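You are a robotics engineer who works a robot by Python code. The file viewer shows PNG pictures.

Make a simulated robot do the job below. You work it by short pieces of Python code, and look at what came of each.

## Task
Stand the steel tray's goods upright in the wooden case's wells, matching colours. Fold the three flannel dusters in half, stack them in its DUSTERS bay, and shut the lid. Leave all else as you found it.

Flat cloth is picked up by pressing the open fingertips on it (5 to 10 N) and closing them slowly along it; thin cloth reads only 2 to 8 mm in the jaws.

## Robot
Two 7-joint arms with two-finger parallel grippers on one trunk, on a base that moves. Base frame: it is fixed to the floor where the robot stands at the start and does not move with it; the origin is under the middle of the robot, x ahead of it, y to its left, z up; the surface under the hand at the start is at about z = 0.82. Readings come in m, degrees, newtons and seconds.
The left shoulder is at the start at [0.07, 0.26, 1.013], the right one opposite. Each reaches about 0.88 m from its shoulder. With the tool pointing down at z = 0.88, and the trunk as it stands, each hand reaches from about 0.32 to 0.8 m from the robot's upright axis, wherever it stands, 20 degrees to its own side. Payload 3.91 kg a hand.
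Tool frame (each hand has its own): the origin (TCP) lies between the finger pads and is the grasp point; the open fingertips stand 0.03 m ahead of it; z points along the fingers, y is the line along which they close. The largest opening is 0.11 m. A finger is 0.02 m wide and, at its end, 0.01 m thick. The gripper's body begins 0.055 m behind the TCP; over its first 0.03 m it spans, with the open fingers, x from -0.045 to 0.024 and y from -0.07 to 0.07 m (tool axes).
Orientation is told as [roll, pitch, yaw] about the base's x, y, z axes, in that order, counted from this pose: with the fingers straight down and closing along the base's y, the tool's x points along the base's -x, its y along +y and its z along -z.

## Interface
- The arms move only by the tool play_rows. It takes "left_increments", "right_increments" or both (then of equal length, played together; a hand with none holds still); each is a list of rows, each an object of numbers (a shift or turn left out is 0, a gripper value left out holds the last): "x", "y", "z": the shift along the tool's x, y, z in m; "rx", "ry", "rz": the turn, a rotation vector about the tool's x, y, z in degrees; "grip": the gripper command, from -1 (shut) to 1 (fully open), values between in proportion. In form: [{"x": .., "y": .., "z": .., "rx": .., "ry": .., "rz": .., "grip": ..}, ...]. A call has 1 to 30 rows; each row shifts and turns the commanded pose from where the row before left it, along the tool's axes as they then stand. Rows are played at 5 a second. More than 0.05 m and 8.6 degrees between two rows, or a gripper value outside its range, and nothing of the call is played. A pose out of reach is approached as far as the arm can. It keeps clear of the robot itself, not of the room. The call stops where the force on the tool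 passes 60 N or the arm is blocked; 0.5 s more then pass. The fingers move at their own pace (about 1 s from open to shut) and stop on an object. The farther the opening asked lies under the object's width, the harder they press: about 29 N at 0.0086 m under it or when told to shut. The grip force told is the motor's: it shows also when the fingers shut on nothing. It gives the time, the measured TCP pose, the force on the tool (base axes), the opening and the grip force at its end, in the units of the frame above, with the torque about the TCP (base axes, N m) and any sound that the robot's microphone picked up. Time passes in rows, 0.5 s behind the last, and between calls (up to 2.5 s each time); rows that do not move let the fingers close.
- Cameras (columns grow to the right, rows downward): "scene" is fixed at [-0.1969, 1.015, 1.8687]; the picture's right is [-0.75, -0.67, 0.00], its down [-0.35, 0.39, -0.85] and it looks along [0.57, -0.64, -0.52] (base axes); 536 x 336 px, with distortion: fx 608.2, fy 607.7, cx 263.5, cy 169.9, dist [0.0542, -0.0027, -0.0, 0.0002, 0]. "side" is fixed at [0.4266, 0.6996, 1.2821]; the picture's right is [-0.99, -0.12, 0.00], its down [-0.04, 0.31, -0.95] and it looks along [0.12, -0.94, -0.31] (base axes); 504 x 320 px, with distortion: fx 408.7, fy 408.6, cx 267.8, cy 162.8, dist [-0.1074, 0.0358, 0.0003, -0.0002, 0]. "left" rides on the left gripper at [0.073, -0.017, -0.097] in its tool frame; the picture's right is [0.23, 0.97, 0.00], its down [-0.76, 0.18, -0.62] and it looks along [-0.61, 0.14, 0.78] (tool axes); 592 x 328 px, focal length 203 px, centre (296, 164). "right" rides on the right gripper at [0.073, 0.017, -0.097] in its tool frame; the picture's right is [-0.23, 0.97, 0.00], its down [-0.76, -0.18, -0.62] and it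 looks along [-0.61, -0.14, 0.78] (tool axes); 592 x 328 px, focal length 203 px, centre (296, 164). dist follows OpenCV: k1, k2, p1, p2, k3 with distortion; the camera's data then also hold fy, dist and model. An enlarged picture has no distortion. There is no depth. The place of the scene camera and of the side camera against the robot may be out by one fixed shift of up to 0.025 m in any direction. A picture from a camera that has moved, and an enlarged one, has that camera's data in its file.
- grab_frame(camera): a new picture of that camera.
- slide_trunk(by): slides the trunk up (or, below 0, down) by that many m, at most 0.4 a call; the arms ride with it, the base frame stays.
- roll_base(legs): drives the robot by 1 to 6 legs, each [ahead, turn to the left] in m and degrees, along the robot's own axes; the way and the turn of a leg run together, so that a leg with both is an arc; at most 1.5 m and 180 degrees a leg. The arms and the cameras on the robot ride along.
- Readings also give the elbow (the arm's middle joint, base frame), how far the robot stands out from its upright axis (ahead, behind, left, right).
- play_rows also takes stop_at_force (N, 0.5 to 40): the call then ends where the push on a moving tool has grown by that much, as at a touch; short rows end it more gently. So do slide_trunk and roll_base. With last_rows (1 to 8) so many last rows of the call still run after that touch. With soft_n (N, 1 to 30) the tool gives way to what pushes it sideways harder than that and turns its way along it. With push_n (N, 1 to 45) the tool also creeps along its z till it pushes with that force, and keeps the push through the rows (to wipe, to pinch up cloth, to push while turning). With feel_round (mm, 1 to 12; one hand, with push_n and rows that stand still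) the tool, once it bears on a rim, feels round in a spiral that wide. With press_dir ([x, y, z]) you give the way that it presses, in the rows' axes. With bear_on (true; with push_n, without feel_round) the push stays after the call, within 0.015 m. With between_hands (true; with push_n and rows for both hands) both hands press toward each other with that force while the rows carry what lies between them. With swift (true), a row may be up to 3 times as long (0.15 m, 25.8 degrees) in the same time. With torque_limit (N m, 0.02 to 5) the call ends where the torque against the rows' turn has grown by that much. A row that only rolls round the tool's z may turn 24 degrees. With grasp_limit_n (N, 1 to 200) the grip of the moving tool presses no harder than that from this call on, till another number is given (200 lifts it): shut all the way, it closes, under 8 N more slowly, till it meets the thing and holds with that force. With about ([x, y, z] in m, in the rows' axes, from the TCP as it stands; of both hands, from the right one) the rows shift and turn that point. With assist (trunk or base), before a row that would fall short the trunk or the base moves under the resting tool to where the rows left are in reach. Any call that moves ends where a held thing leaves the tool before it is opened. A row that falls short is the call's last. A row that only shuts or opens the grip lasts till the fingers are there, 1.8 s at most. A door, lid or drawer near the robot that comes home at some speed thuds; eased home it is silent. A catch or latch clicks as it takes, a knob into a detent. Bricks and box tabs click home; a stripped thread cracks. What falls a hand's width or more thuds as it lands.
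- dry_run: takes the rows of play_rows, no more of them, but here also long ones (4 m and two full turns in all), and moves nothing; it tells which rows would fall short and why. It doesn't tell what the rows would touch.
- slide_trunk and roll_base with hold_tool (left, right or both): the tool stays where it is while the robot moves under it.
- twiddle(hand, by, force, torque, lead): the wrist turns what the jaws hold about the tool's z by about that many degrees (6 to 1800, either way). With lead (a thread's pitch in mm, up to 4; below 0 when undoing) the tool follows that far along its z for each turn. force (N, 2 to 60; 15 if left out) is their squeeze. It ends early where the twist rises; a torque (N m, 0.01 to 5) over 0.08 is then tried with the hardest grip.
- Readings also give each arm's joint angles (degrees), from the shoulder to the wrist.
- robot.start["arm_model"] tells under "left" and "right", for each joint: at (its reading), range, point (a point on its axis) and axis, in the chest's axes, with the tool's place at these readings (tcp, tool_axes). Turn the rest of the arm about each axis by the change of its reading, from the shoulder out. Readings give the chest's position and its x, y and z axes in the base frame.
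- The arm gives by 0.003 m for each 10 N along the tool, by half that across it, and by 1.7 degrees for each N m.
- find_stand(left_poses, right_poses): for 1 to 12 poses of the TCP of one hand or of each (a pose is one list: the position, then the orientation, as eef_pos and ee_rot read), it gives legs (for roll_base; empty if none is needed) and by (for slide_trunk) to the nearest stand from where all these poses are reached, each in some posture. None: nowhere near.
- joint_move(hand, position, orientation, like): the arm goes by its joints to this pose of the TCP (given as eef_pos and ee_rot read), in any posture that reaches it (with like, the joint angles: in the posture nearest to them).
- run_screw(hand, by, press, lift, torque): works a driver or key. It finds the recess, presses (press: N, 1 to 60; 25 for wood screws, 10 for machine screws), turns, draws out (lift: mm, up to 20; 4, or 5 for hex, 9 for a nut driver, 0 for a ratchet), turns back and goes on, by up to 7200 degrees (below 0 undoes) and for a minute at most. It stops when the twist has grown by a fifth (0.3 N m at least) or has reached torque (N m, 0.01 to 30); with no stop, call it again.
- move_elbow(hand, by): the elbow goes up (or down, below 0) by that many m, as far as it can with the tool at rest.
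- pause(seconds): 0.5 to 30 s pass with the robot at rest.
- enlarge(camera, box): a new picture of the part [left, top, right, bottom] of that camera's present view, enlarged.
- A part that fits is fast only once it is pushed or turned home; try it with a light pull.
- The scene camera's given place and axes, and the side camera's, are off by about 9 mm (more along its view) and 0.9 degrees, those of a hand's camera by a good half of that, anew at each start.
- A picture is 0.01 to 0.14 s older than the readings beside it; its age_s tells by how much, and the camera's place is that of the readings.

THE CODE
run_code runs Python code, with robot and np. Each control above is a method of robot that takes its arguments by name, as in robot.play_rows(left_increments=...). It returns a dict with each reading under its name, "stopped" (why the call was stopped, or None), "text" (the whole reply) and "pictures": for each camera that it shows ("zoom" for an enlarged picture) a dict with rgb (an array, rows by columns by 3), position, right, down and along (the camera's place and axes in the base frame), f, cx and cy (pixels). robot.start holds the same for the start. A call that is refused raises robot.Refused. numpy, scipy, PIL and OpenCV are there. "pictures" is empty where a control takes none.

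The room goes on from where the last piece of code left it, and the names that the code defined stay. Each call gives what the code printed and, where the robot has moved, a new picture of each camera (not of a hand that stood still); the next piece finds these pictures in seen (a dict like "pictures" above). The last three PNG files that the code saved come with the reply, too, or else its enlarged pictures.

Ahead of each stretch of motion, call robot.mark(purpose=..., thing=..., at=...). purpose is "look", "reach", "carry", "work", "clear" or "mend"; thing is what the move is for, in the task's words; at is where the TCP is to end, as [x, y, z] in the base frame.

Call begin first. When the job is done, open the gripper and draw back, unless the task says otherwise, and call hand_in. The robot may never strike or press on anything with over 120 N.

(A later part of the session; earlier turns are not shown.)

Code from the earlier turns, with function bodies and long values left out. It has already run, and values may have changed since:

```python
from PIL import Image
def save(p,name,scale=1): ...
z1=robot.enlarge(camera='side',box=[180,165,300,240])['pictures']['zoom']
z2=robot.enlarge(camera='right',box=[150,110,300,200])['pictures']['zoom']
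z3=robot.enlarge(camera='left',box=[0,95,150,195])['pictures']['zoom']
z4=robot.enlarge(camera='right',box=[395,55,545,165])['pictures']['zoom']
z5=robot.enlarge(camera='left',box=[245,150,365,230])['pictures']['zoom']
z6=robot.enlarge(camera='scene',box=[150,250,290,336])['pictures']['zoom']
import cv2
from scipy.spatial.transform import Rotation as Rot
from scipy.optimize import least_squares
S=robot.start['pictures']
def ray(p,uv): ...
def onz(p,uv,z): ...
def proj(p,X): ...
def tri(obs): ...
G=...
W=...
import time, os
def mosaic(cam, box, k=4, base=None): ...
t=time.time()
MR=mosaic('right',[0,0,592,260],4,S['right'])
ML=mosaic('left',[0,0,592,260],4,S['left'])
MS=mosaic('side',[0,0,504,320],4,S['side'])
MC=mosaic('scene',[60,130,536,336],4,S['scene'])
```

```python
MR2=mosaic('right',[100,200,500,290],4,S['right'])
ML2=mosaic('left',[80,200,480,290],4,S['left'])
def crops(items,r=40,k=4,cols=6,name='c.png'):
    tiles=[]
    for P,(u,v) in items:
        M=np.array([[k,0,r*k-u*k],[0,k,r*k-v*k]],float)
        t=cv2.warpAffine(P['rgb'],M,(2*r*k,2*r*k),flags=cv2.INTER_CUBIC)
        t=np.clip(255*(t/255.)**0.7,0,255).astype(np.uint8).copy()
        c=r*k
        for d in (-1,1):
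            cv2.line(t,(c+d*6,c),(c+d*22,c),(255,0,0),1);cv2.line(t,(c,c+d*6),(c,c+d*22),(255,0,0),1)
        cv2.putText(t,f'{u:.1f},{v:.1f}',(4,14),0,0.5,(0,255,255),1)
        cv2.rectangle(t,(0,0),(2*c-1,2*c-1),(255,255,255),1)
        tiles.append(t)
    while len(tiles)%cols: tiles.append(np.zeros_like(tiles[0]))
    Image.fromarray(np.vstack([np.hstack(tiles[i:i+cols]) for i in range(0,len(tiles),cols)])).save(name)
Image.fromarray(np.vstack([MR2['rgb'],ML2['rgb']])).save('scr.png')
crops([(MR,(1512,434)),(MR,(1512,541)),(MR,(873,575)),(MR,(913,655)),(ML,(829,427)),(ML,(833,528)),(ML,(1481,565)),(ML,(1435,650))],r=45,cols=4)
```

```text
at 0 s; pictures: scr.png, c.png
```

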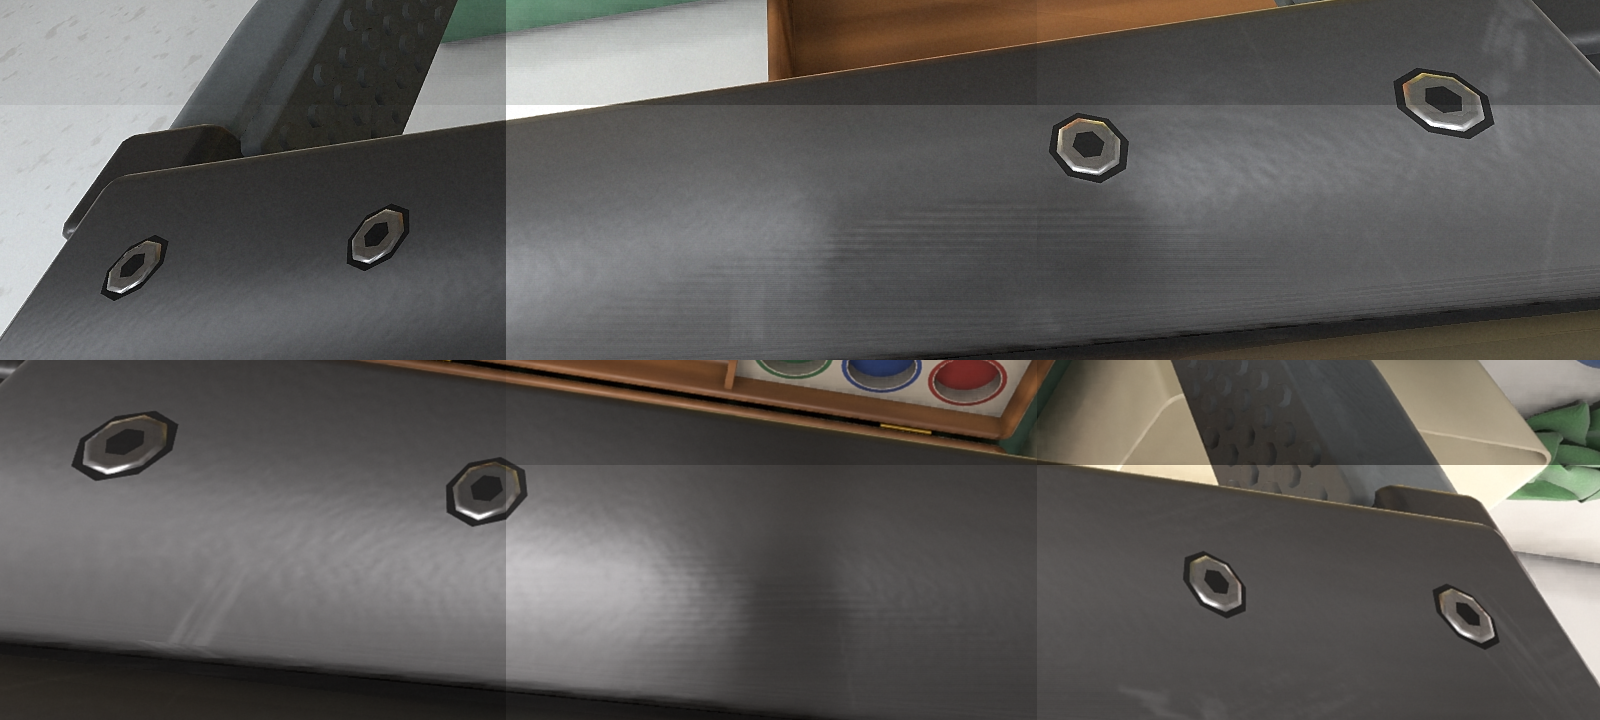

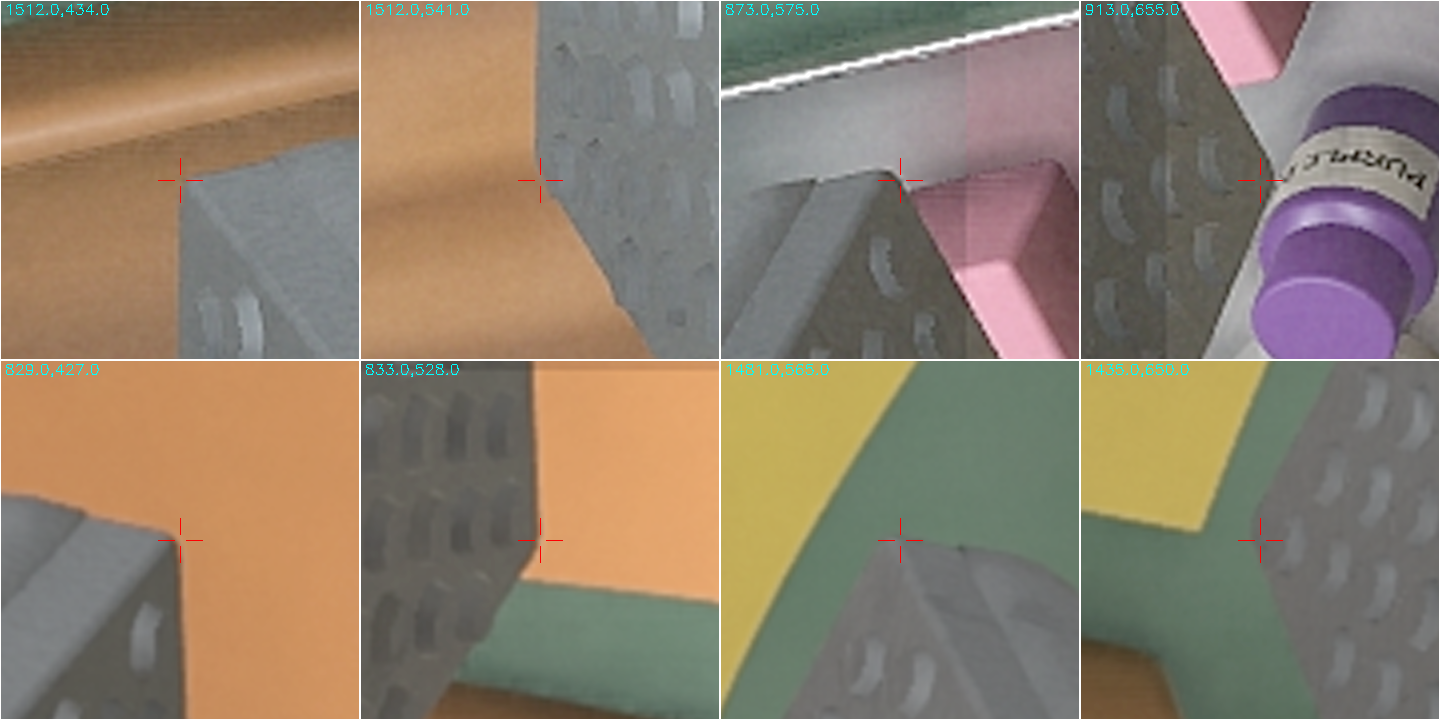

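```python
R0=np.diag([-1.,1,-1])
def rpy2R(rpy): return Rot.from_euler('xyz',rpy,degrees=True).as_matrix()@R0
def R2rpy(R): return Rot.from_matrix(R@R0.T).as_euler('xyz',degrees=True)
def camR(p): 
    M=np.stack([p['right'],p['down'],p['along']],1);U,_,V=np.linalg.svd(M);return U@V
for h in ('left','right'):
    Rt=rpy2R(robot.start[h+'_ee_rot']);pt=np.array(robot.start[h+'_eef_pos'])
    print(h,Rt.T@(S[h]['position']-pt));print((Rt.T@camR(S[h])).T)
    am=robot.start['arm_model'][h];Rt=np.array(am['tool_axes']).T;pt=np.array(am['tcp'])+robot.start['chest position']
    print(h,Rt.T@(S[h]['position']-pt));print((Rt.T@camR(S[h])).T)
def subpix(P,uv,w=7):
    g=P['rgb'].astype(np.float32)
    u,v=int(uv[0]),int(uv[1])
    l,t=max(u-20,0),max(v-20,0)
    pa=g[t:v+21,l:u+21]; X=pa.reshape(-1,3)-pa.reshape(-1,3).mean(0)
    d=np.linalg.svd(X,full_matrices=False)[2][0]
    gg=cv2.GaussianBlur((pa@d).astype(np.float32),(0,0),0.8)
    c=cv2.cornerSubPix(gg,np.array([[[uv[0]-l,uv[1]-t]]],np.float32),(w,w),(1,1),(3,50,0.001)).ravel()
    return np.array([c[0]+l,c[1]+t],float)
PIC={'MR':MR,'ML':ML,'MS':MS,'MC':MC,'MR2':MR2,'ML2':ML2}
corn={'wFL':{'MR':(1001,460),'ML':(486,464),'MS':(1123,918)},
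'wFR':{'MR':(634,540),'MS':(1158,766)},
'wNR':{'MR':(290,67),'MS':(1499,787)},
'oFR':{'MR':(1054,441),'ML':(551,471),'MS':(1124,947)},
'oFL':{'MR':(1486,347),'ML':(989,563),'MS':(1066,1213),'MC':(948,647)},
'oNL':{'ML':(1053,78),'MS':(1649,1270)},
'yFR':{'MR':(1553,324),'ML':(1048,569),'MS':(1064,1267),'MC':(917,680)},
'yFL':{'MR':(2069,211),'ML':(1421,648)},
'tNR':{'MR':(204,49),'MS':(1512,772)},
'tFR':{'MS':(765,737),'MC':(1073,144)}}
it=[]
for n,o in corn.items():
    for c in o:
        o[c]=subpix(PIC[c],o[c]);it.append((PIC[c],o[c]))
crops(it,r=16,k=6,cols=9)
```

```text
left [ 0.0724 -0.0169 -0.097 ]
[[ 0.2266  0.974  -0.0004]
 [-0.7621  0.1771 -0.6228]
 [-0.6065  0.1414  0.7824]]
left [ 0.0723 -0.0168 -0.0968]
[[ 0.2264  0.974  -0.0004]
 [-0.7618  0.1768 -0.6233]
 [-0.607   0.1414  0.782 ]]
right [ 0.0733  0.017  -0.097 ]
[[-0.2282  0.9736 -0.0009]
 [-0.7615 -0.179  -0.6229]
 [-0.6066 -0.1415  0.7823]]
right [ 0.0732  0.0171 -0.0969]
[[-0.228   0.9737 -0.0003]
 [-0.7616 -0.1785 -0.623 ]
 [-0.6066 -0.1418  0.7823]]
at 0 s; pictures: c.png
```

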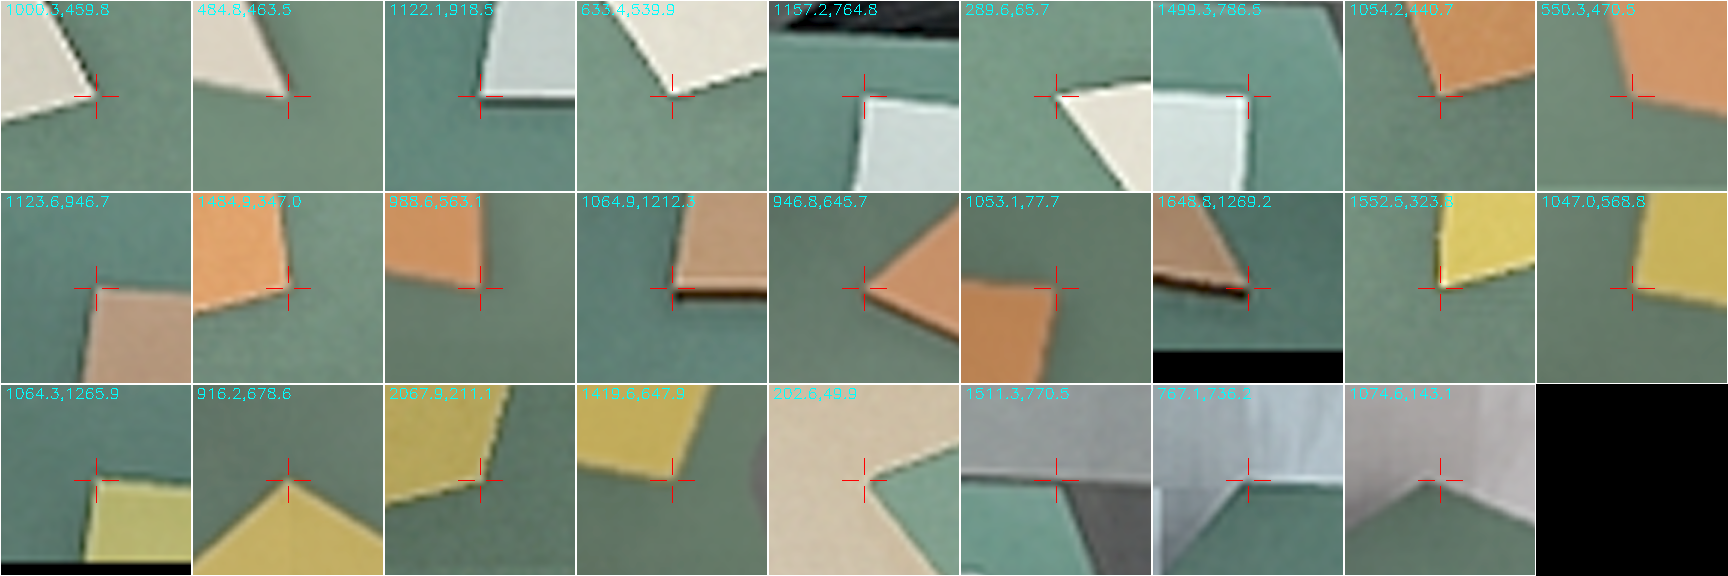

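```python
def mount(h):
    s=1 if h=='right' else -1
    al=np.array([-0.6067,-0.1415*s,0.7822]);al/=np.linalg.norm(al)
    r=np.cross([0,0,1.],al);r/=np.linalg.norm(r)
    if r[1]<0:r=-r
    return np.array([0.0729,0.017*s,-0.097]),np.stack([r,np.cross(al,r),al],1)
print(mount('left')[1].T)
CAMOF={'MR':'right','ML':'left','MS':'side','MC':'scene','MR2':'right','ML2':'left'}
ERR={c:np.zeros(6) for c in ('left','right','side','scene')}  # shift (m), turn (rad) in camera axes
def fix(P,cam,E=None):
    e=(E or ERR)[cam];R=camR(P);Q=dict(P)
    Q['position']=np.array(P['position'])+R@e[:3]
    R=R@Rot.from_rotvec(e[3:]).as_matrix()
    Q['right'],Q['down'],Q['along']=R.T
    return Q
def toolcam(P,h,E=None):
    Q=dict(P);p,R=mount(h);Q['position']=p;Q['right'],Q['down'],Q['along']=R.T
    return fix(Q,h,E)
OBS={n:{c:(uv,0.8) for c,uv in o.items()} for n,o in corn.items()}
OBS['tNR']['MS']=((1512.3,771),1.5);OBS['tFR']={'MS':((766,736.3),1.5),'MC':((1073,143),1.5)};OBS['tNR']['MR']=((203,49.5),1.5)
extra={'hR0':{'MR':(1254,720),'ML':(712,792),'MS':(721,932),'MC':(864,351)},
'hR1':{'MR':(1309,712),'ML':(770,799),'MS':(698,966),'MC':(829,375)},
'hL0':{'ML':(1201,866),'MC':(493,604)},'hL1':{'MR':(1870,614),'ML':(1250,872),'MC':(445,635)},
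'Wgreen':{'ML':(1113,791),'MC':(633,595)},'Wblue':{'ML':(1202,805),'MC':(556,650),'MR':(1790,550)},
'Wred':{'ML':(1287,819),'MC':(475,708),'MR':(1903,531)},'Wpurple':{'ML':(1114,734),'MC':(710,627)},
'Worange':{'ML':(1186,747),'MC':(652,671),'MR':(1757,481)},'Wblack':{'ML':(1256,759),'MC':(592,716),'MR':(1853,462)},
'Wwhite':{'ML':(1325,771),'MC':(529,763),'MR':(1952,442)},
'Ggreen':{'MR':(1038,715),'MS':(847,836),'MC':(1025,289)},'Gred':{'MR':(929,736),'MS':(877,784),'MC':(1090,242)},
'Gblue':{'ML':(187,668),'MS':(904,740)},'Gblack':{'MR':(1021,673),'MS':(932,814)},'Gpurple':{'MR':(929,691),'MS':(951,774),'ML':(325,653)},
'Gwhite':{'ML':(197,633),'MS':(968,739)},'Gorange':{'ML':(65,613),'MS':(984,707)}}
for n,o in extra.items(): OBS[n]={c:(uv,2.0) for c,uv in o.items()}
GR=[('MR2','s',(1,-1,0),(133,267)),('MR2','s',(1,-1,1),(376.5,235.5)),('MR2','s',(1,1,1),(1088,145)),('MR2','s',(1,1,0),(1443,100)),
('ML2','s',(1,-1,0),(125.5,442-360)),('ML2','s',(1,-1,1),(486.5,489-360)),('ML2','s',(1,1,1),(1216,582-360)),('ML2','s',(1,1,0),(1467,614-360)),
('MR','f',(1,1),(1511.5,433.5)),('MR','f',(-1,1),(1511,541)),('MR','f',(1,-1),(871,572)),('MR','f',(-1,-1),(917.5,653)),
('ML','f',(1,-1),(829,425.5)),('ML','f',(-1,-1),(833,529)),('ML','f',(1,1),(1477,563)),('ML','f',(-1,1),(1432.5,647))]
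def bundle(OBS,verbose=True,flat=()):
    names=list(OBS);cams=['left','right','side','scene']
    X0=np.array([tri([(fix(PIC[c],CAMOF[c]),uv) for c,(uv,s) in OBS[n].items()])[0] for n in names])
    x0=np.r_[np.concatenate([ERR[c] for c in cams]),[0.024,0.05,0.03,-0.05,0.01,0.055,0.03],X0.ravel()]
    def res(x,det=False):
        E={c:x[6*i:6*i+6] for i,c in enumerate(cams)};g=x[24:31];X=x[31:].reshape(-1,3)
        F={c:fix(PIC[c],CAMOF[c],E) for c in PIC}
        r=[];D={}
        for n,Xi in zip(names,X):
            for c,(uv,s) in OBS[n].items():
                e=proj(F[c],Xi)-uv;r+=list(e/s);D[n,c]=e
        T={c:toolcam(PIC[c],CAMOF[c],E) for c in ('MR','ML','MR2','ML2')}
        for c,k,a,uv in GR:
            if k=='s': Xi=[g[0],a[1]*g[1+a[2]],g[3]];s=1.0
            else: Xi=[a[0]*g[4],a[1]*g[5],g[6]];s=2.0
            e=proj(T[c],Xi)-uv;r+=list(e/s);D[(k,a),c]=e
        r+=[(g[4]-0.01)/0.001,(g[5]-0.055)/0.0005,(g[6]-0.03)/0.001]
        for c in cams:
            sp,sr=(0.004,0.4) if c in('left','right') else (0.013,0.7)
            r+=list(E[c][:3]/sp)+list(np.degrees(E[c][3:])/sr)
        for grp,s in flat:
            zz=np.array([X[names.index(n)][2] for n in grp]);r+=list((zz-zz.mean())/s)
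        return D if det else np.array(r)
    sol=least_squares(res,x0,x_scale=1e-3,loss='soft_l1',f_scale=2)
    x=sol.x
    for i,c in enumerate(cams): ERR[c]=x[6*i:6*i+6].copy()
    cov=np.linalg.inv(sol.jac.T@sol.jac);sd=np.sqrt(np.diag(cov))
    if verbose:
        for i,c in enumerate(cams): print(c,ERR[c][:3]*1000,np.degrees(ERR[c][3:]),'sd',sd[6*i:6*i+3]*1000,np.degrees(sd[6*i+3:6*i+6]))
        print('grip',x[24:31],'cost',sol.cost)
        for k,e in res(x,True).items():
            if np.abs(e).max()>2.0: print('  res',k,e)
    return dict(zip(names,x[31:].reshape(-1,3)))
FLAT=[(['wFL','wFR','wNR','oFR','oFL','oNL','yFR','yFL'],0.0005),(['Wgreen','Wblue','Wred','Wpurple','Worange','Wblack','Wwhite'],0.0002),(['hR0','hR1','hL0','hL1'],0.0005)]
PT=bundle(OBS,flat=FLAT)
for n,X in PT.items(): print(n,X)
```

```text
[[ 0.2271  0.9739 -0.    ]
 [-0.7618  0.1777 -0.623 ]
 [-0.6067  0.1415  0.7822]]
left [ 4.6815 -1.4683  4.2035] [-0.074  -0.1661 -0.1284] sd [0.192  0.7744 1.4233] [0.1812 0.0725 0.0562]
right [ 0.1307 -2.7014  3.6033] [-0.0559 -0.2123  0.2788] sd [0.2583 0.7844 1.4317] [0.1963 0.089  0.0549]
side [11.6088 -6.447  -0.8816] [-0.1632  0.3392 -0.1154] sd [2.2244 2.377  2.5098] [0.0849 0.1046 0.128 ]
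scene [ 6.4336 -3.6754 -6.1301] [0.2081 0.6602 0.234 ] sd [6.9979 6.6319 6.4495] [0.2198 0.232  0.2119]
grip [ 0.0232  0.0456  0.025  -0.0638  0.0097  0.0553  0.0296] cost 13.524978292660455
  res ('Wblue', 'ML') [2.4436 0.2624]
  res ('Wblue', 'MC') [0.1257 2.1117]
  res ('Wblue', 'MR') [-2.7217  0.9063]
  res (('f', (-1, 1)), 'MR') [-0.337  -3.6387]
wFL [ 0.4898 -0.1985  0.8219]
wFR [ 0.4859 -0.448   0.8222]
wNR [ 0.2344 -0.4398  0.822 ]
oFR [ 0.4858 -0.1632  0.822 ]
oFL [0.4899 0.0853 0.8221]
oNL [0.2384 0.0924 0.8222]
yFR [0.4857 0.1209 0.8221]
yFL [0.49   0.3695 0.8221]
tNR [ 0.2205 -0.4728  0.8213]
tFR [ 0.7992 -0.4787  0.8181]
hR0 [ 0.7028 -0.0856  0.8581]
hR1 [ 0.7027 -0.0467  0.8582]
hL0 [0.7027 0.2728 0.8582]
hL1 [0.7034 0.3117 0.8582]
Wgreen [0.6578 0.1946 0.8393]
Wblue [0.6565 0.2639 0.8393]
Wred [0.6576 0.3298 0.8393]
Wpurple [0.6001 0.1846 0.8393]
Worange [0.6004 0.2363 0.8393]
Wblack [0.6003 0.2879 0.8393]
Wwhite [0.6003 0.3397 0.8393]
Ggreen [ 0.6702 -0.2363  0.849 ]
Gred [ 0.6705 -0.3205  0.8498]
Gblue [ 0.6702 -0.4048  0.8501]
Gblack [ 0.6116 -0.2232  0.8734]
Gpurple [ 0.6117 -0.2873  0.873 ]
Gwhite [ 0.6126 -0.3547  0.8724]
Gorange [ 0.6129 -0.4206  0.8728]
at 0 s; pictures: none, as the robot has not moved
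```

```python
def F(c): return fix(PIC[c],CAMOF[c])
def ortho(P,xr,yr,z,ppm=4000,grid=0.01,gamma=0.8):
    # top view: up = +x, left = +y
    xs=np.arange(xr[1],xr[0],-1/ppm);ys=np.arange(yr[1],yr[0],-1/ppm)
    Y,X=np.meshgrid(ys,xs);uv=proj(P,np.stack([X,Y,np.full_like(X,z)],-1)).astype(np.float32)
    im=cv2.remap(P['rgb'],uv[...,0],uv[...,1],cv2.INTER_CUBIC)
    im=(255*(im/255.)**gamma).astype(np.uint8)
    if grid:
        ov=im.copy()
        for x in np.arange(np.ceil(xr[0]/grid)*grid,xr[1],grid):
            r=int(round((xr[1]-x)*ppm));cv2.line(ov,(0,r),(im.shape[1],r),(255,255,255),1)
        for y in np.arange(np.ceil(yr[0]/grid)*grid,yr[1],grid):
            c=int(round((yr[1]-y)*ppm));cv2.line(ov,(c,0),(c,im.shape[0]),(255,255,255),1)
        im=cv2.addWeighted(ov,0.3,im,0.7,0)
        st=grid*max(1,int(np.ceil(45/(grid*ppm))))
        for x in np.arange(np.ceil(xr[0]/st)*st,xr[1],st): cv2.putText(im,f'{x:.2f}',(0,int((xr[1]-x)*ppm)+4),0,0.4,(0,255,255),1)
        for y in np.arange(np.ceil(yr[0]/st)*st,yr[1],st): cv2.putText(im,f'{y:.2f}',(int((yr[1]-y)*ppm)-16,12),0,0.4,(0,255,255),1)
    return im
def show(ims,name='o.png',v=False):
    Image.fromarray((np.vstack if v else np.hstack)(ims)).save(name)
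show([ortho(F(c),(0.51,0.71),(0.14,0.39),0.8393,3000) for c in ('MR','ML')],'o1.png')
show([ortho(F(c),(0.50,0.74),(-0.2,0.40),0.858,2400) for c in ('MR','MC')],'o2.png',True)
show([ortho(F(c),(0.2,0.54),(-0.5,0.42),0.822,1400,0.02) for c in ('MS','ML')],'o3.png',True)
```

```text
at 0 s; pictures: o1.png, o2.png, o3.png
```

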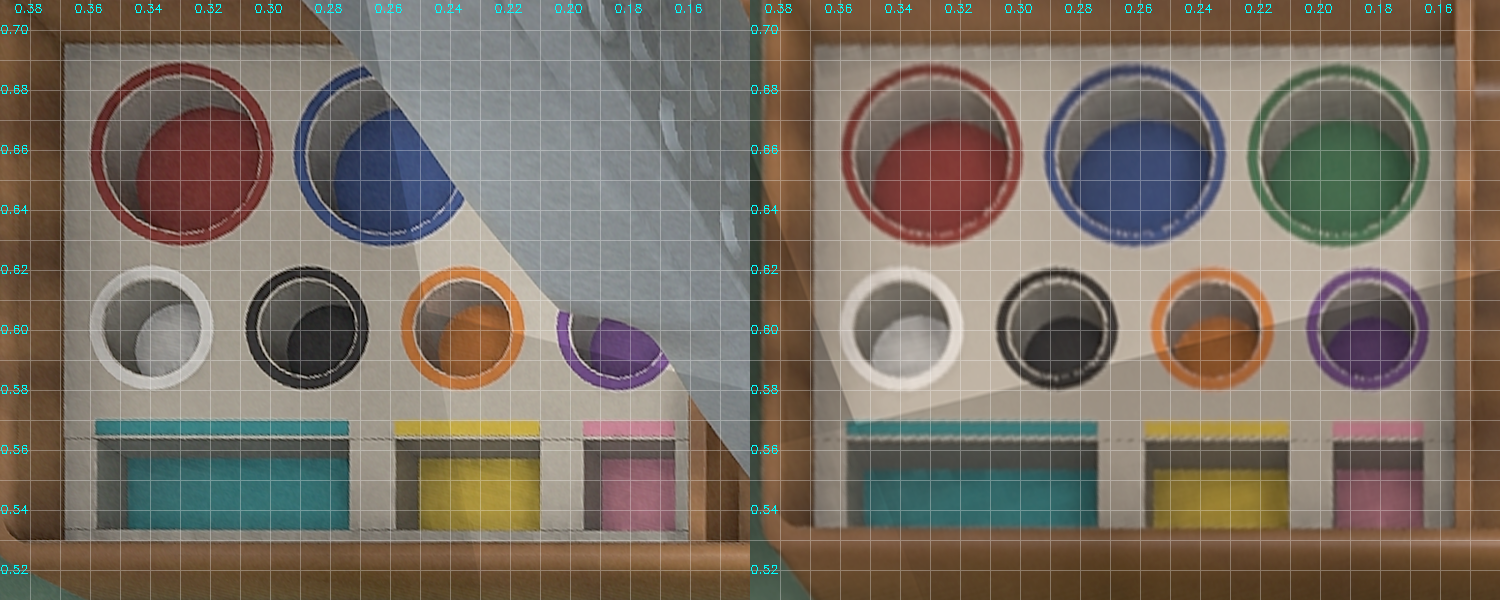

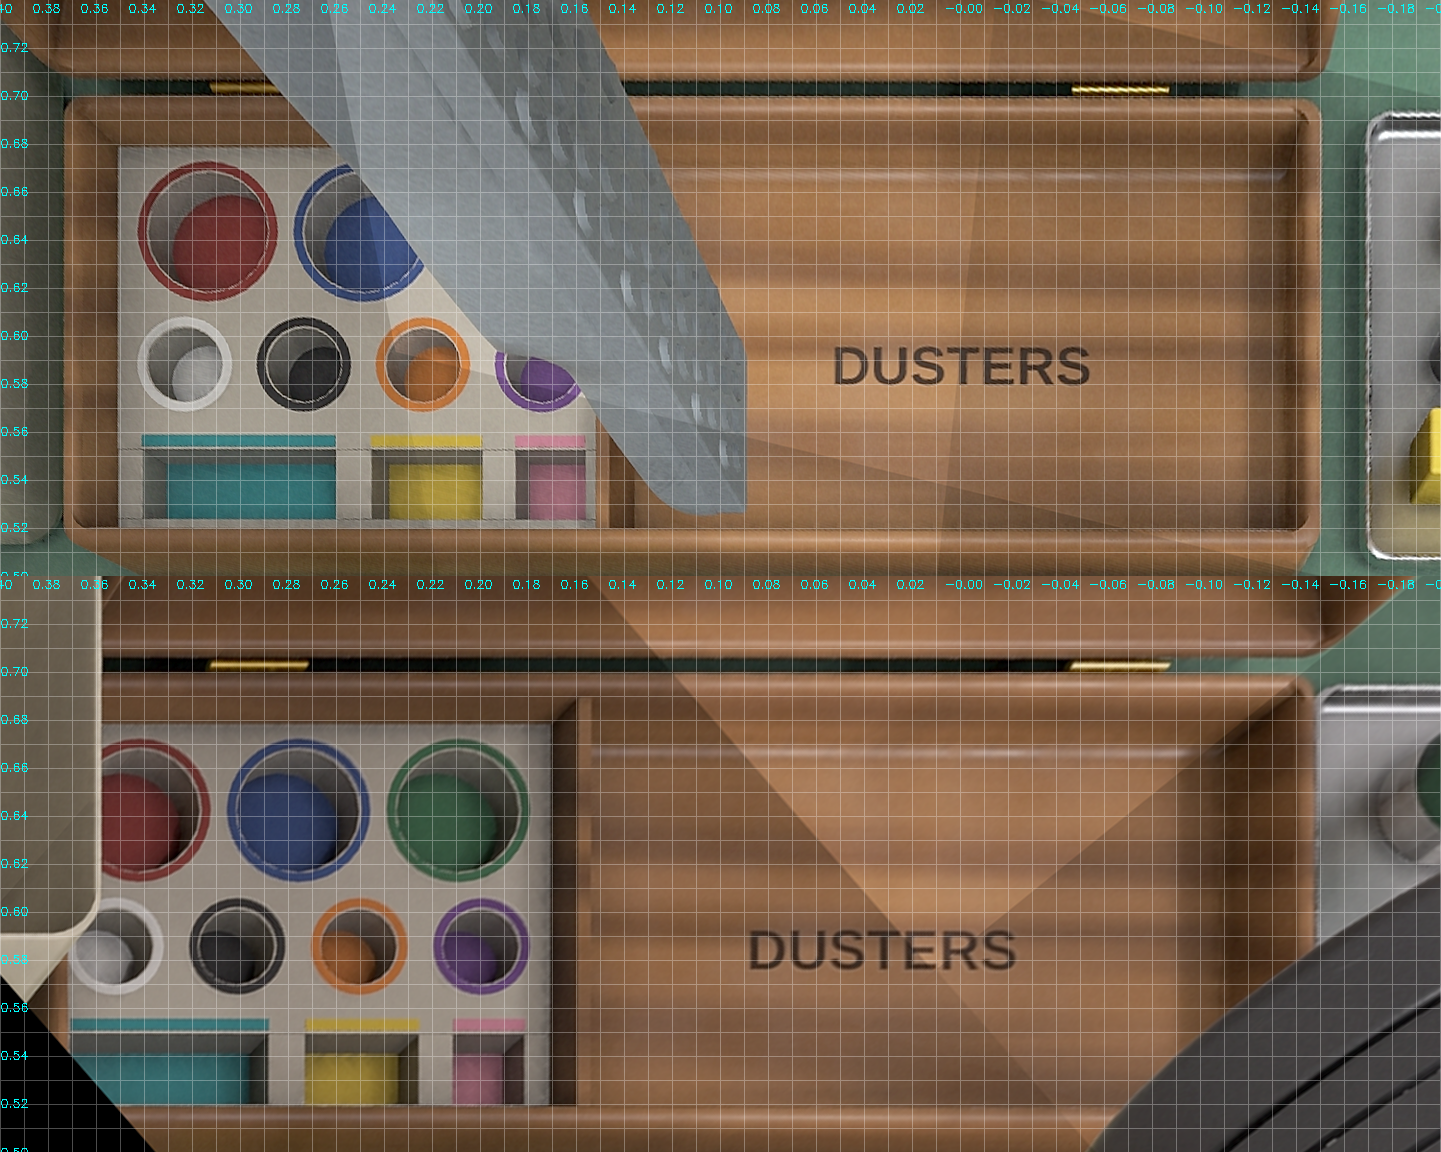

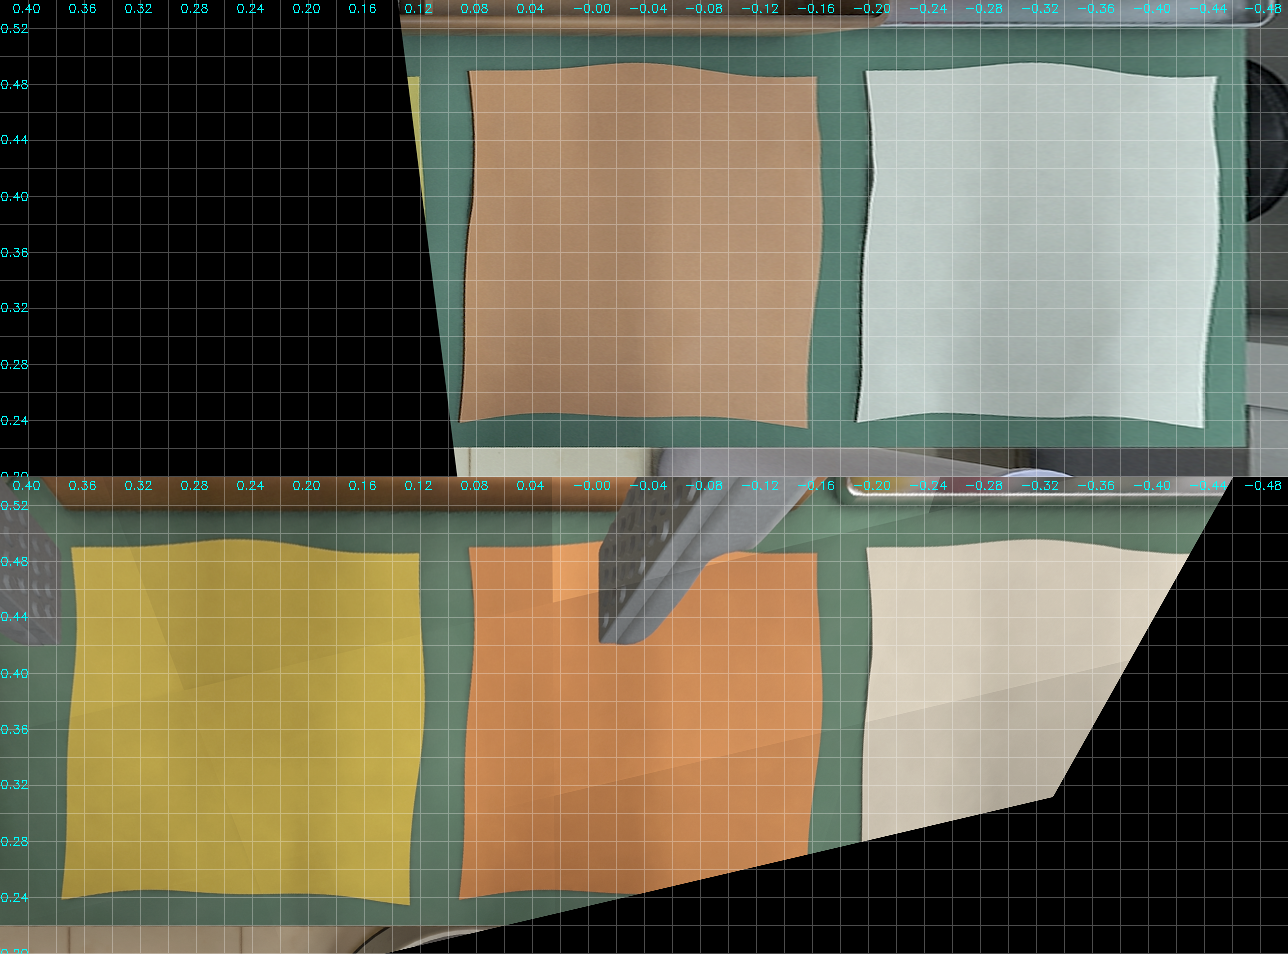

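```python
for n,o in {'lidTR_rim':{'MS':(694,585),'MC':(898,88)},'lidTR_out':{'MS':(612,584),'MC':(846,69)},
 'lidTL_rim':{'MC':(305,425),'MR':(2260,862),'MS':(8,1120)},'tabA':{'MS':(466,680),'MC':(648,182)},'tabB':{'MS':(390,729),'MC':(580,220)},'tabAbase':{'MS':(474,722),'MC':(650,205)},'tabBbase':{'MS':(397,772),'MC':(584,243)},
 'divF':{'MS':(964,1244),'MC':(833,643),'ML':(1082,657)},'divB':{'MS':(558,1212),'MC':(640,523),'ML':(1049,828)},
 'D':{'MS':(826,1149),'MC':(833,536),'MR':(1448,543),'ML':(936,701)},
 'binFR':{'MC':(225,572),'ML':(1445,915),'MR':(2125,720)},'binNR':{'MC':(503,765),'ML':(1497,836),'MR':(2360,365)}}.items():
    print(n,*tri([(F(c),uv) for c,uv in o.items()]))
# chest corners
for uv in [(1812,510),(1745,955)]:
    o,d=ray(F('MS'),uv);print([o+d*(y-o[1])/d[1] for y in (-0.12,-0.15,-0.18)])
for uv in [(1447,650),(1750,335)]:
    print([onz(F('MC'),uv,z) for z in (1.08,1.1,1.13)])
ps=[[0.658,0.33,0.873,0,0,0],[0.658,0.194,0.873,0,0,0],[0.6,0.34,0.89,0,0,0],[0.5485,0.316,0.875,0,0,90],[0.67,-0.405,0.87,0,0,0],[0.56,-0.4,0.87,0,0,90],[0.56,-0.23,0.87,0,0,90]]
print(robot.find_stand(right_poses=ps)['text'])
print(robot.find_stand(left_poses=ps)['text'])
show([ortho(F(c),(0.52,0.72),(-0.47,-0.18),0.8495,2500) for c in ('MR','ML')],'o1.png')
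show([ortho(F(c),(0.52,0.72),(-0.47,-0.18),0.8495,2500) for c in ('MS','MC')],'o2.png')
```

```text
lidTR_rim [ 0.7275 -0.1489  1.0383] [0.0003 0.0003]
lidTR_out [ 0.7743 -0.1473  1.0374] [0.0006 0.0006]
lidTL_rim [0.7284 0.373  1.0424] [0.0018 0.0007 0.0016]
tabA [0.7437 0.0837 1.0618] [0.0003 0.0003]
tabB [0.744  0.1443 1.0623] [0.0009 0.0009]
tabAbase [0.7439 0.0819 1.0428] [0.0004 0.0004]
tabBbase [0.7458 0.1404 1.0427] [0.001 0.001]
divF [0.5239 0.1531 0.853 ] [0.0018 0.0026 0.0013]
divB [0.6936 0.1527 0.8531] [0.0008 0.0008 0.0002]
D [0.6067 0.0596 0.8289] [0.0018 0.0014 0.0006 0.0004]
binFR [0.7316 0.4342 0.9221] [0.0386 0.0654 0.0299]
binNR [0.537  0.4117 0.9345] [0.0012 0.0013 0.0021]
[array([ 0.1487, -0.12  ,  1.1065]), array([ 0.1389, -0.15  ,  1.0998]), array([ 0.1291, -0.18  ,  1.0931])]
[array([ 0.1492, -0.12  ,  0.863 ]), array([ 0.1394, -0.15  ,  0.8474]), array([ 0.1296, -0.18  ,  0.8318])]
[array([0.1393, 0.1582, 1.08  ]), array([0.1306, 0.1797, 1.1   ]), array([0.1177, 0.212 , 1.13  ])]
[array([ 0.1367, -0.1887,  1.08  ]), array([ 0.1282, -0.1585,  1.1   ]), array([ 0.1153, -0.1131,  1.13  ])]
legs: [[0.0, 60.0]]
by: 0.1
legs: [[0.0, -71.6], [0.2372, 0.0], [0.0, 41.6]]
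by: 0.1
at 0 s; pictures: scene, side, o1.png, o2.png
```

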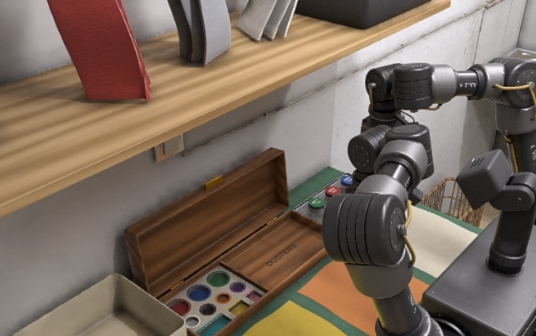

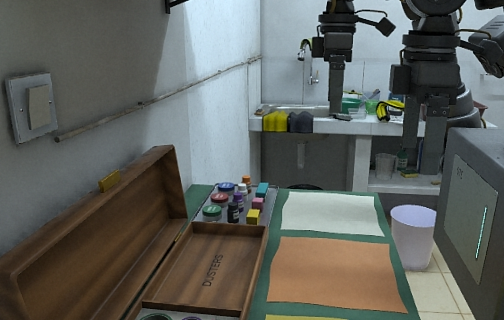

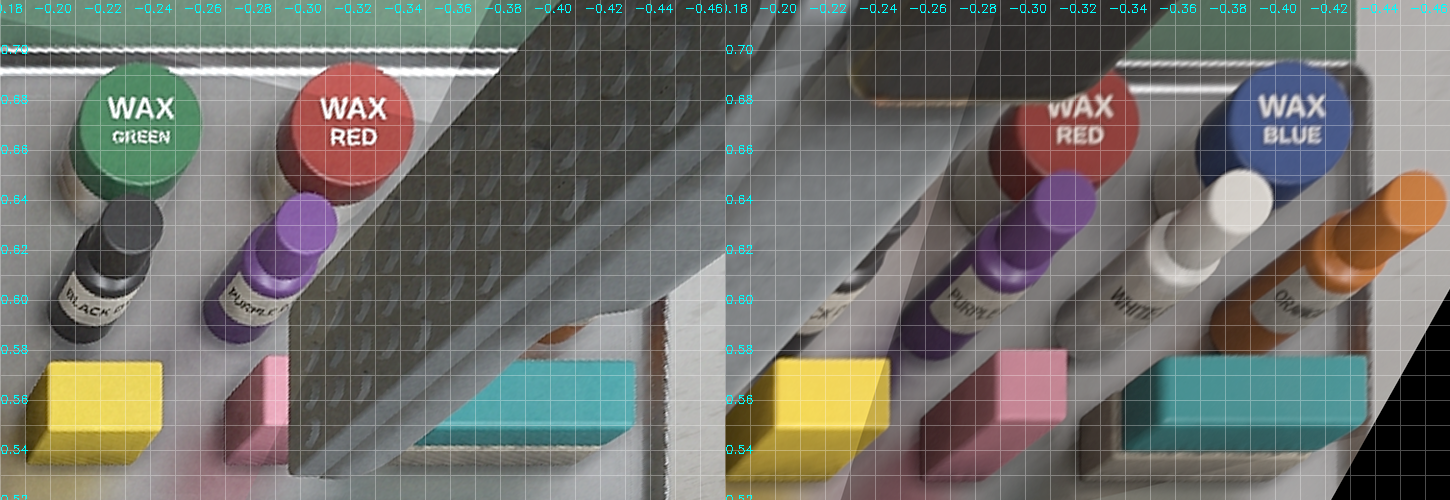

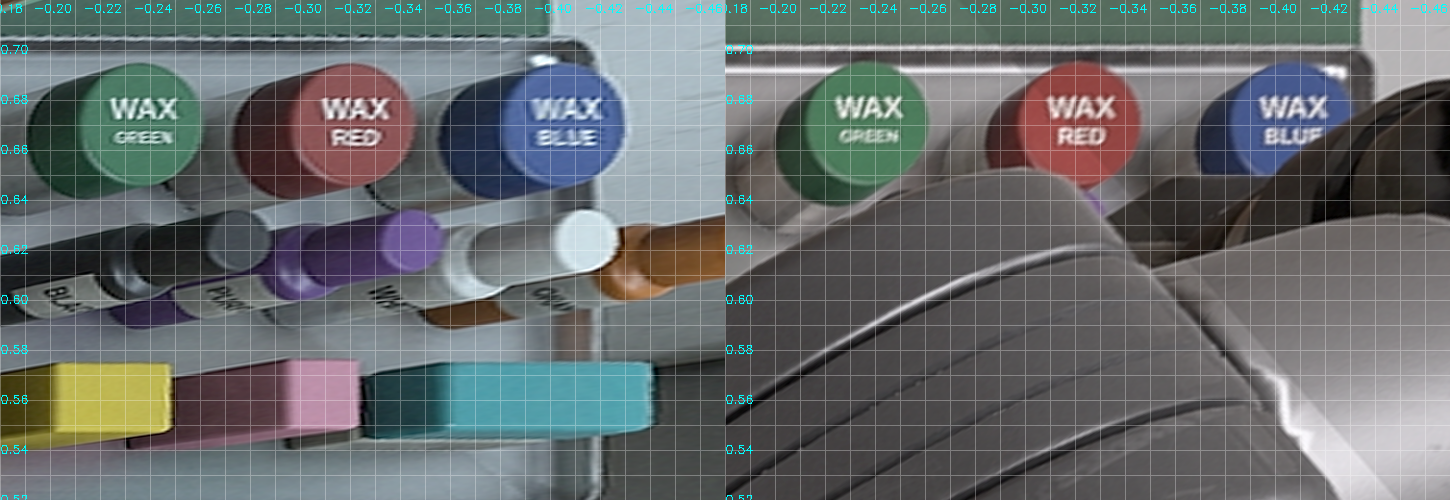

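```python
T=toolcam(MR,'right')
for uv in [(1512,434),(1555,424),(1580,428),(1610,460),(1640,497),(1700,503),(1800,600),(1935,735),(1960,735),(2070,830),(2262,988)]:
    o,d=ray(T,uv);print(uv,o+d*(0.0097-o[0])/d[0])
for uv in [(1905,780),(512,978)]:
    o,d=ray(T,uv);print('body',uv,o+d*(0.0225-o[0])/d[0])
# gripper outline from the side camera (right hand)
for uv in [(1250,225),(1250,142),(1278,48),(1438,48),(1595,92),(1560,137),(1412,242),(1305,0)]:
    o,d=ray(F('MS'),uv);X=o+d*(-0.06-o[1])/d[1];print('side',uv,X-np.array([0.382,-0.06,1.184]))
o,d=ray(F('MS'),(660,40));print('bracket',o+d*(0.8-o[0])/d[0])
sc=fix(S['scene'],'scene')
for uv in [(0,208),(450,2)]:
    print('shelf',[onz(sc,uv,z) for z in (1.45,1.5,1.55,1.6)])
AM=robot.start['arm_model']
def fk(h,q,full=False):
    m=AM[h];R=np.eye(3);t=np.zeros(3);pts=[];axs=[]
    for i in range(7):
        a=np.array(m['axis'][i]);a/=np.linalg.norm(a);p=np.array(m['point'][i])
        pts.append(R@p+t);axs.append(R@a)
        Ri=Rot.from_rotvec(a*np.radians(q[i]-m['at'][i])).as_matrix()
        t=R@(p-Ri@p)+t;R=R@Ri
    P=R@np.array(m['tcp'])+t;Rt=R@np.array(m['tool_axes']).T
    return (P,Rt,np.array(pts),np.array(axs)) if full else (P,Rt)
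def Rz(a): return Rot.from_euler('z',a,degrees=True).as_matrix()
def ik(h,p,R,stand,q0,wm=1.0):
    x,y,th,z=stand;pc=Rz(-th)@(np.array(p)-[x,y,z]);Rc=Rz(-th)@R
    lo,hi=np.array(AM[h]['range']).T
    q=np.clip(np.array(q0,float),lo+.1,hi-.1)
    def f(q):
        P,Rt=fk(h,q);u=(q-(lo+hi)/2)/((hi-lo)/2)
        return np.r_[(P-pc)*1000,Rot.from_matrix(Rt@Rc.T).as_rotvec()*300,wm*0.3*u**5,0.0005*(q-q0)]
    s=least_squares(f,q,bounds=(lo,hi),max_nfev=100)
    return s.x,np.linalg.norm(s.fun[:6])
qs=np.array(AM['right']['at'])
tests={'Wred':([0.658,0.33,0.872],40),'Wred_up':([0.64,0.32,0.93],40),'Wwhite':([0.6,0.34,0.89],40),'Wteal':([0.5485,0.316,0.874],90),'Wpink':([0.5485,0.18,0.874],90),
'Gblue':([0.67,-0.405,0.87],40),'Gorange':([0.612,-0.42,0.89],40),'Gteal':([0.56,-0.39,0.87],90),'Gyel':([0.56,-0.22,0.87],90)}
for th,dz in [(40,0.05),(50,0.05),(50,0.1),(60,0.05),(60,0.1)]:
    print(th,dz)
    for n,(p,yw) in tests.items():
        q,e=ik('right',p,rpy2R([0,0,yw]),(0,0,th,1.013+dz),qs)
        el=Rz(th)@fk('right',q,True)[2][3]+[0,0,1.013+dz]
        print('  ',n,np.round(q),round(e,1),np.round(el,2))
```

```text
(1512, 434) [0.0097 0.0553 0.0294]
(1555, 424) [0.0097 0.0619 0.0296]
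(1580, 428) [0.0097 0.0645 0.0266]
(1610, 460) [0.0097 0.0645 0.0153]
(1640, 497) [0.0097 0.064  0.0043]
(1700, 503) [0.0097 0.0695 0.0002]
(1800, 600) [ 0.0097  0.0694 -0.0214]
(1935, 735) [ 0.0097  0.069  -0.0418]
(1960, 735) [ 0.0097  0.0707 -0.0422]
(2070, 830) [ 0.0097  0.0712 -0.0527]
(2262, 988) [ 0.0097  0.0722 -0.0655]
body (1905, 780) [ 0.0225  0.0545 -0.0554]
body (512, 978) [ 0.0225 -0.0548 -0.055 ]
side (1250, 225) [0.0437 0.     0.0579]
side (1250, 142) [0.045  0.     0.0932]
side (1278, 48) [0.0344 0.     0.1321]
side (1438, 48) [-0.0334  0.      0.132 ]
side (1595, 92) [-0.1004  0.      0.1144]
side (1560, 137) [-0.0876  0.      0.096 ]
side (1412, 242) [-0.0279  0.      0.0514]
side (1305, 0) [0.0238 0.     0.1513]
bracket [ 0.8    -0.3526  1.3316]
shelf [array([0.4404, 0.7589, 1.45  ]), array([0.3646, 0.7888, 1.5   ]), array([0.2888, 0.8187, 1.55  ]), array([0.213 , 0.8486, 1.6   ])]
shelf [array([ 0.4414, -0.4305,  1.45  ]), array([ 0.3655, -0.2607,  1.5   ]), array([ 0.2895, -0.0908,  1.55  ]), array([0.2136, 0.079 , 1.6   ])]
40 0.05
   Wred [ 104.   -7. -147.   30.  -65.   56.  134.] 9.6 [0.47 0.13 1.13]
   Wred_up [ 111.   -7. -147.   35.  -70.   60.  132.] 3.0 [0.46 0.12 1.17]
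   Wwhite [ 109.   -6. -136.   41.  -70.   48.  138.] 0.0 [0.46 0.13 1.16]
   Wteal [ 112.    3. -125.   68.  -67.   33.  105.] 0.0 [0.49 0.08 1.19]
   Wpink [ 118.   25. -122.  102.  -66.   21.  114.] 0.0 [ 0.55 -0.05  1.21]
   Gblue [ 132.   80. -147.   51.  -84.   16.   58.] 96.4 [ 0.52 -0.39  1.1 ]
   Gorange [ 127.   80. -147.   44.  -84.   21.   51.] 153.4 [ 0.52 -0.39  1.09]
   Gteal [ 133.   88. -147.   79.  -84.    7.   30.] 177.3 [ 0.5  -0.42  1.07]
   Gyel [ 147.   76. -147.  130.  -84.    9.   87.] 64.2 [ 0.52 -0.38  1.14]
50 0.05
   Wred [ 109.   14. -132.   51.  -72.   37.  136.] 0.0 [0.53 0.12 1.16]
   Wred_up [ 117.   15. -133.   59.  -73.   40.  140.] 0.0 [0.52 0.1  1.21]
   Wwhite [ 113.   15. -127.   65.  -71.   33.  148.] 0.0 [0.53 0.11 1.19]
   Wteal [ 115.   19. -124.   85.  -67.   26.  113.] 0.0 [0.54 0.08 1.2 ]
   Wpink [ 122.   39. -125.  113.  -68.   17.  120.] 0.0 [ 0.59 -0.05  1.21]
   Gblue [ 33. 123. -70.  90. -58.  28.  80.] 0.0 [ 0.44 -0.4   1.22]
   Gorange [ 39. 132. -76. 100. -58.  26.  80.] 0.0 [ 0.38 -0.42  1.25]
   Gteal [ 48. 136. -79. 114. -59.  18.  36.] 0.0 [ 0.35 -0.44  1.24]
   Gyel [ 141.   76. -147.  144.  -84.    4.  112.] 150.0 [ 0.58 -0.28  1.13]
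50 0.1
   Wred [ 103.   15. -127.   50.  -71.   31.  136.] 0.0 [0.54 0.12 1.18]
   Wred_up [ 111.   17. -129.   61.  -72.   33.  142.] 0.0 [0.54 0.1  1.23]
   Wwhite [ 107.   16. -123.   65.  -71.   26.  149.] 0.0 [0.54 0.11 1.2 ]
   Wteal [ 109.   20. -122.   84.  -66.   20.  113.] 0.0 [0.55 0.09 1.21]
   Wpink [ 114.   40. -123.  112.  -68.   10.  119.] 0.0 [ 0.6  -0.04  1.22]
   Gblue [ 38. 119. -77.  89. -55.  23.  80.] 0.0 [ 0.45 -0.41  1.24]
   Gorange [ 43. 128. -82. 100. -53.  21.  81.] 0.0 [ 0.4  -0.42  1.27]
   Gteal [ 48. 132. -87. 114. -52.  13.  37.] 0.0 [ 0.37 -0.44  1.27]
   Gyel [ 132.   89. -147.  129.  -84.   -8.   90.] 122.8 [ 0.56 -0.33  1.11]
60 0.05
   Wred [ 114.   34. -129.   70.  -73.   27.  144.] 0.0 [0.58 0.1  1.18]
   Wred_up [ 123.   33. -133.   76.  -74.   32.  147.] 0.0 [0.57 0.09 1.22]
   Wwhite [ 117.   32. -127.   81.  -72.   26.  155.] 0.0 [0.57 0.1  1.2 ]
   Wteal [ 119.   35. -126.   97.  -69.   21.  119.] 0.0 [0.58 0.08 1.2 ]
   Wpink [ 129.   54. -129.  123.  -73.   14.  123.] 0.0 [ 0.61 -0.04  1.2 ]
   Gblue [ 48. 132. -89.  85. -59.  29.  72.] 0.0 [ 0.44 -0.37  1.22]
   Gorange [ 44. 141. -94.  96. -51.  30.  75.] 0.0 [ 0.39 -0.37  1.26]
   Gteal [  36.  145. -102.  112.  -31.   24.   35.] 0.0 [ 0.38 -0.34  1.3 ]
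   Gyel [ 50. 137. -72. 133. -63.  12.  64.] 0.0 [ 0.41 -0.38  1.23]
60 0.1
   Wred [ 107.   35. -125.   70.  -71.   22.  144.] 0.0 [0.59 0.11 1.19]
   Wred_up [ 116.   36. -129.   77.  -73.   26.  148.] 0.0 [0.58 0.09 1.24]
   Wwhite [ 111.   34. -123.   81.  -71.   20.  156.] 0.0 [0.58 0.11 1.21]
   Wteal [ 112.   36. -123.   97.  -68.   15.  119.] 0.0 [0.59 0.09 1.22]
   Wpink [ 119.   55. -127.  122.  -71.    7.  123.] 0.0 [ 0.63 -0.03  1.21]
   Gblue [ 56. 128. -95.  84. -59.  23.  72.] 0.0 [ 0.45 -0.38  1.23]
   Gorange [  48.  137. -100.   96.  -46.   25.   76.] 0.0 [ 0.4  -0.38  1.28]
   Gteal [  37.  140. -108.  111.  -26.   19.   36.] 0.0 [ 0.41 -0.35  1.32]
   Gyel [ 50. 132. -82. 133. -55.   4.  63.] 0.0 [ 0.43 -0.37  1.27]
at 0 s; pictures: none, as the robot has not moved
```

```python
MC0=mosaic('scene',[0,0,536,230],3,S['scene']);PIC['MC0']=MC0;CAMOF['MC0']='scene'
save(MC0,'MC0.png')
def rows_between(poses,start):
    p,R=start;out=[]
    for q in poses:
        p2,R2=np.array(q[0],float),q[1]
        d=R.T@(p2-p);rv=np.degrees(Rot.from_matrix(R.T@R2).as_rotvec())
        row=dict(x=d[0],y=d[1],z=d[2],rx=rv[0],ry=rv[1],rz=rv[2])
        if len(q)>2 and q[2] is not None: row['grip']=q[2]
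        out.append({k:float(v) for k,v in row.items()});p,R=p2,R2
    return out
st=(np.array(robot.start['right_eef_pos']),rpy2R(robot.start['right_ee_rot']))
def emu(seq,th,dz,dx=0):
    ps=[(Rz(-th)@(np.array(p)-[dx,0,dz]),Rz(-th)@R) for p,R in seq]
    return robot.dry_run(right_increments=rows_between(ps,st))['text']
def Rh(yaw,tilt=0,roll=0):
    # tilt>0: fingers point ahead (in the yawed direction)
    return Rz(yaw)@Rot.from_euler('y',-tilt,degrees=True).as_matrix()@Rot.from_euler('x',roll,degrees=True).as_matrix()@R0
for th,dz,tl in [(35,0.05,20),(45,0.05,0),(45,0.1,0),(50,0.1,0),(60,0.1,0)]:
    R=Rh(35,tl)
    seq=[([0.67,-0.405,0.94],R),([0.67,-0.405,0.87],R),([0.66,-0.405,0.94],R),([0.6,0,0.95],R),([0.65,0.33,0.93],R),([0.658,0.33,0.872],R),([0.65,0.33,0.93],R),([0.6,0,0.95],R),
     ([0.56,-0.39,0.94],Rh(90)),([0.56,-0.39,0.87],Rh(90)),([0.56,-0.39,0.94],Rh(90)),([0.56,-0.22,0.94],Rh(90)),([0.55,0.316,0.94],Rh(90)),([0.55,0.316,0.87],Rh(90))]
    print(th,dz,tl,emu(seq,th,dz))
```

```text
35 0.05 20 right hand would fall short: row 1, 2, 3, 4, 9, 10, 11, 12 (row 1: joint 1, 5 at its end (1 is at the shoulder); short by 0.374 m and 10.0 degrees; another posture of the arm reaches the last pose; with assist the robot looks for a place from which the rows are in reach)
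45 0.05 0 right hand would fall short: row 1, 2, 3, 4, 9, 10, 11, 12, 13 (row 1: joint 1, 5 at its end (1 is at the shoulder); short by 0.487 m and 7.0 degrees; another posture of the arm reaches the last pose; with assist the robot looks for a place from which the rows are in reach)
45 0.1 0 right hand would fall short: row 1, 2, 3, 4, 9, 10, 11, 12, 13 (row 1: joint 5, 7 at its end (1 is at the shoulder); short by 0.686 m and 8.0 degrees; another posture of the arm reaches the last pose; with assist the robot looks for a place from which the rows are in reach)
50 0.1 0 right hand would fall short: row 1, 2, 3, 4, 9, 10, 11, 12, 13 (row 1: joint 5, 7 at its end (1 is at the shoulder); short by 0.743 m and 13.0 degrees; another posture of the arm reaches the last pose; with assist the robot looks for a place from which the rows are in reach)
60 0.1 0 right hand would fall short: row 1, 2, 3, 4, 5, 8, 9, 10, 11, 12, 13 (row 1: joint 5, 7 at its end (1 is at the shoulder); short by 0.82 m and 23.0 degrees; another posture of the arm reaches the last pose; with assist the robot looks for a place from which the rows are in reach)
at 0 s; pictures: scene, side, MC0.png
```

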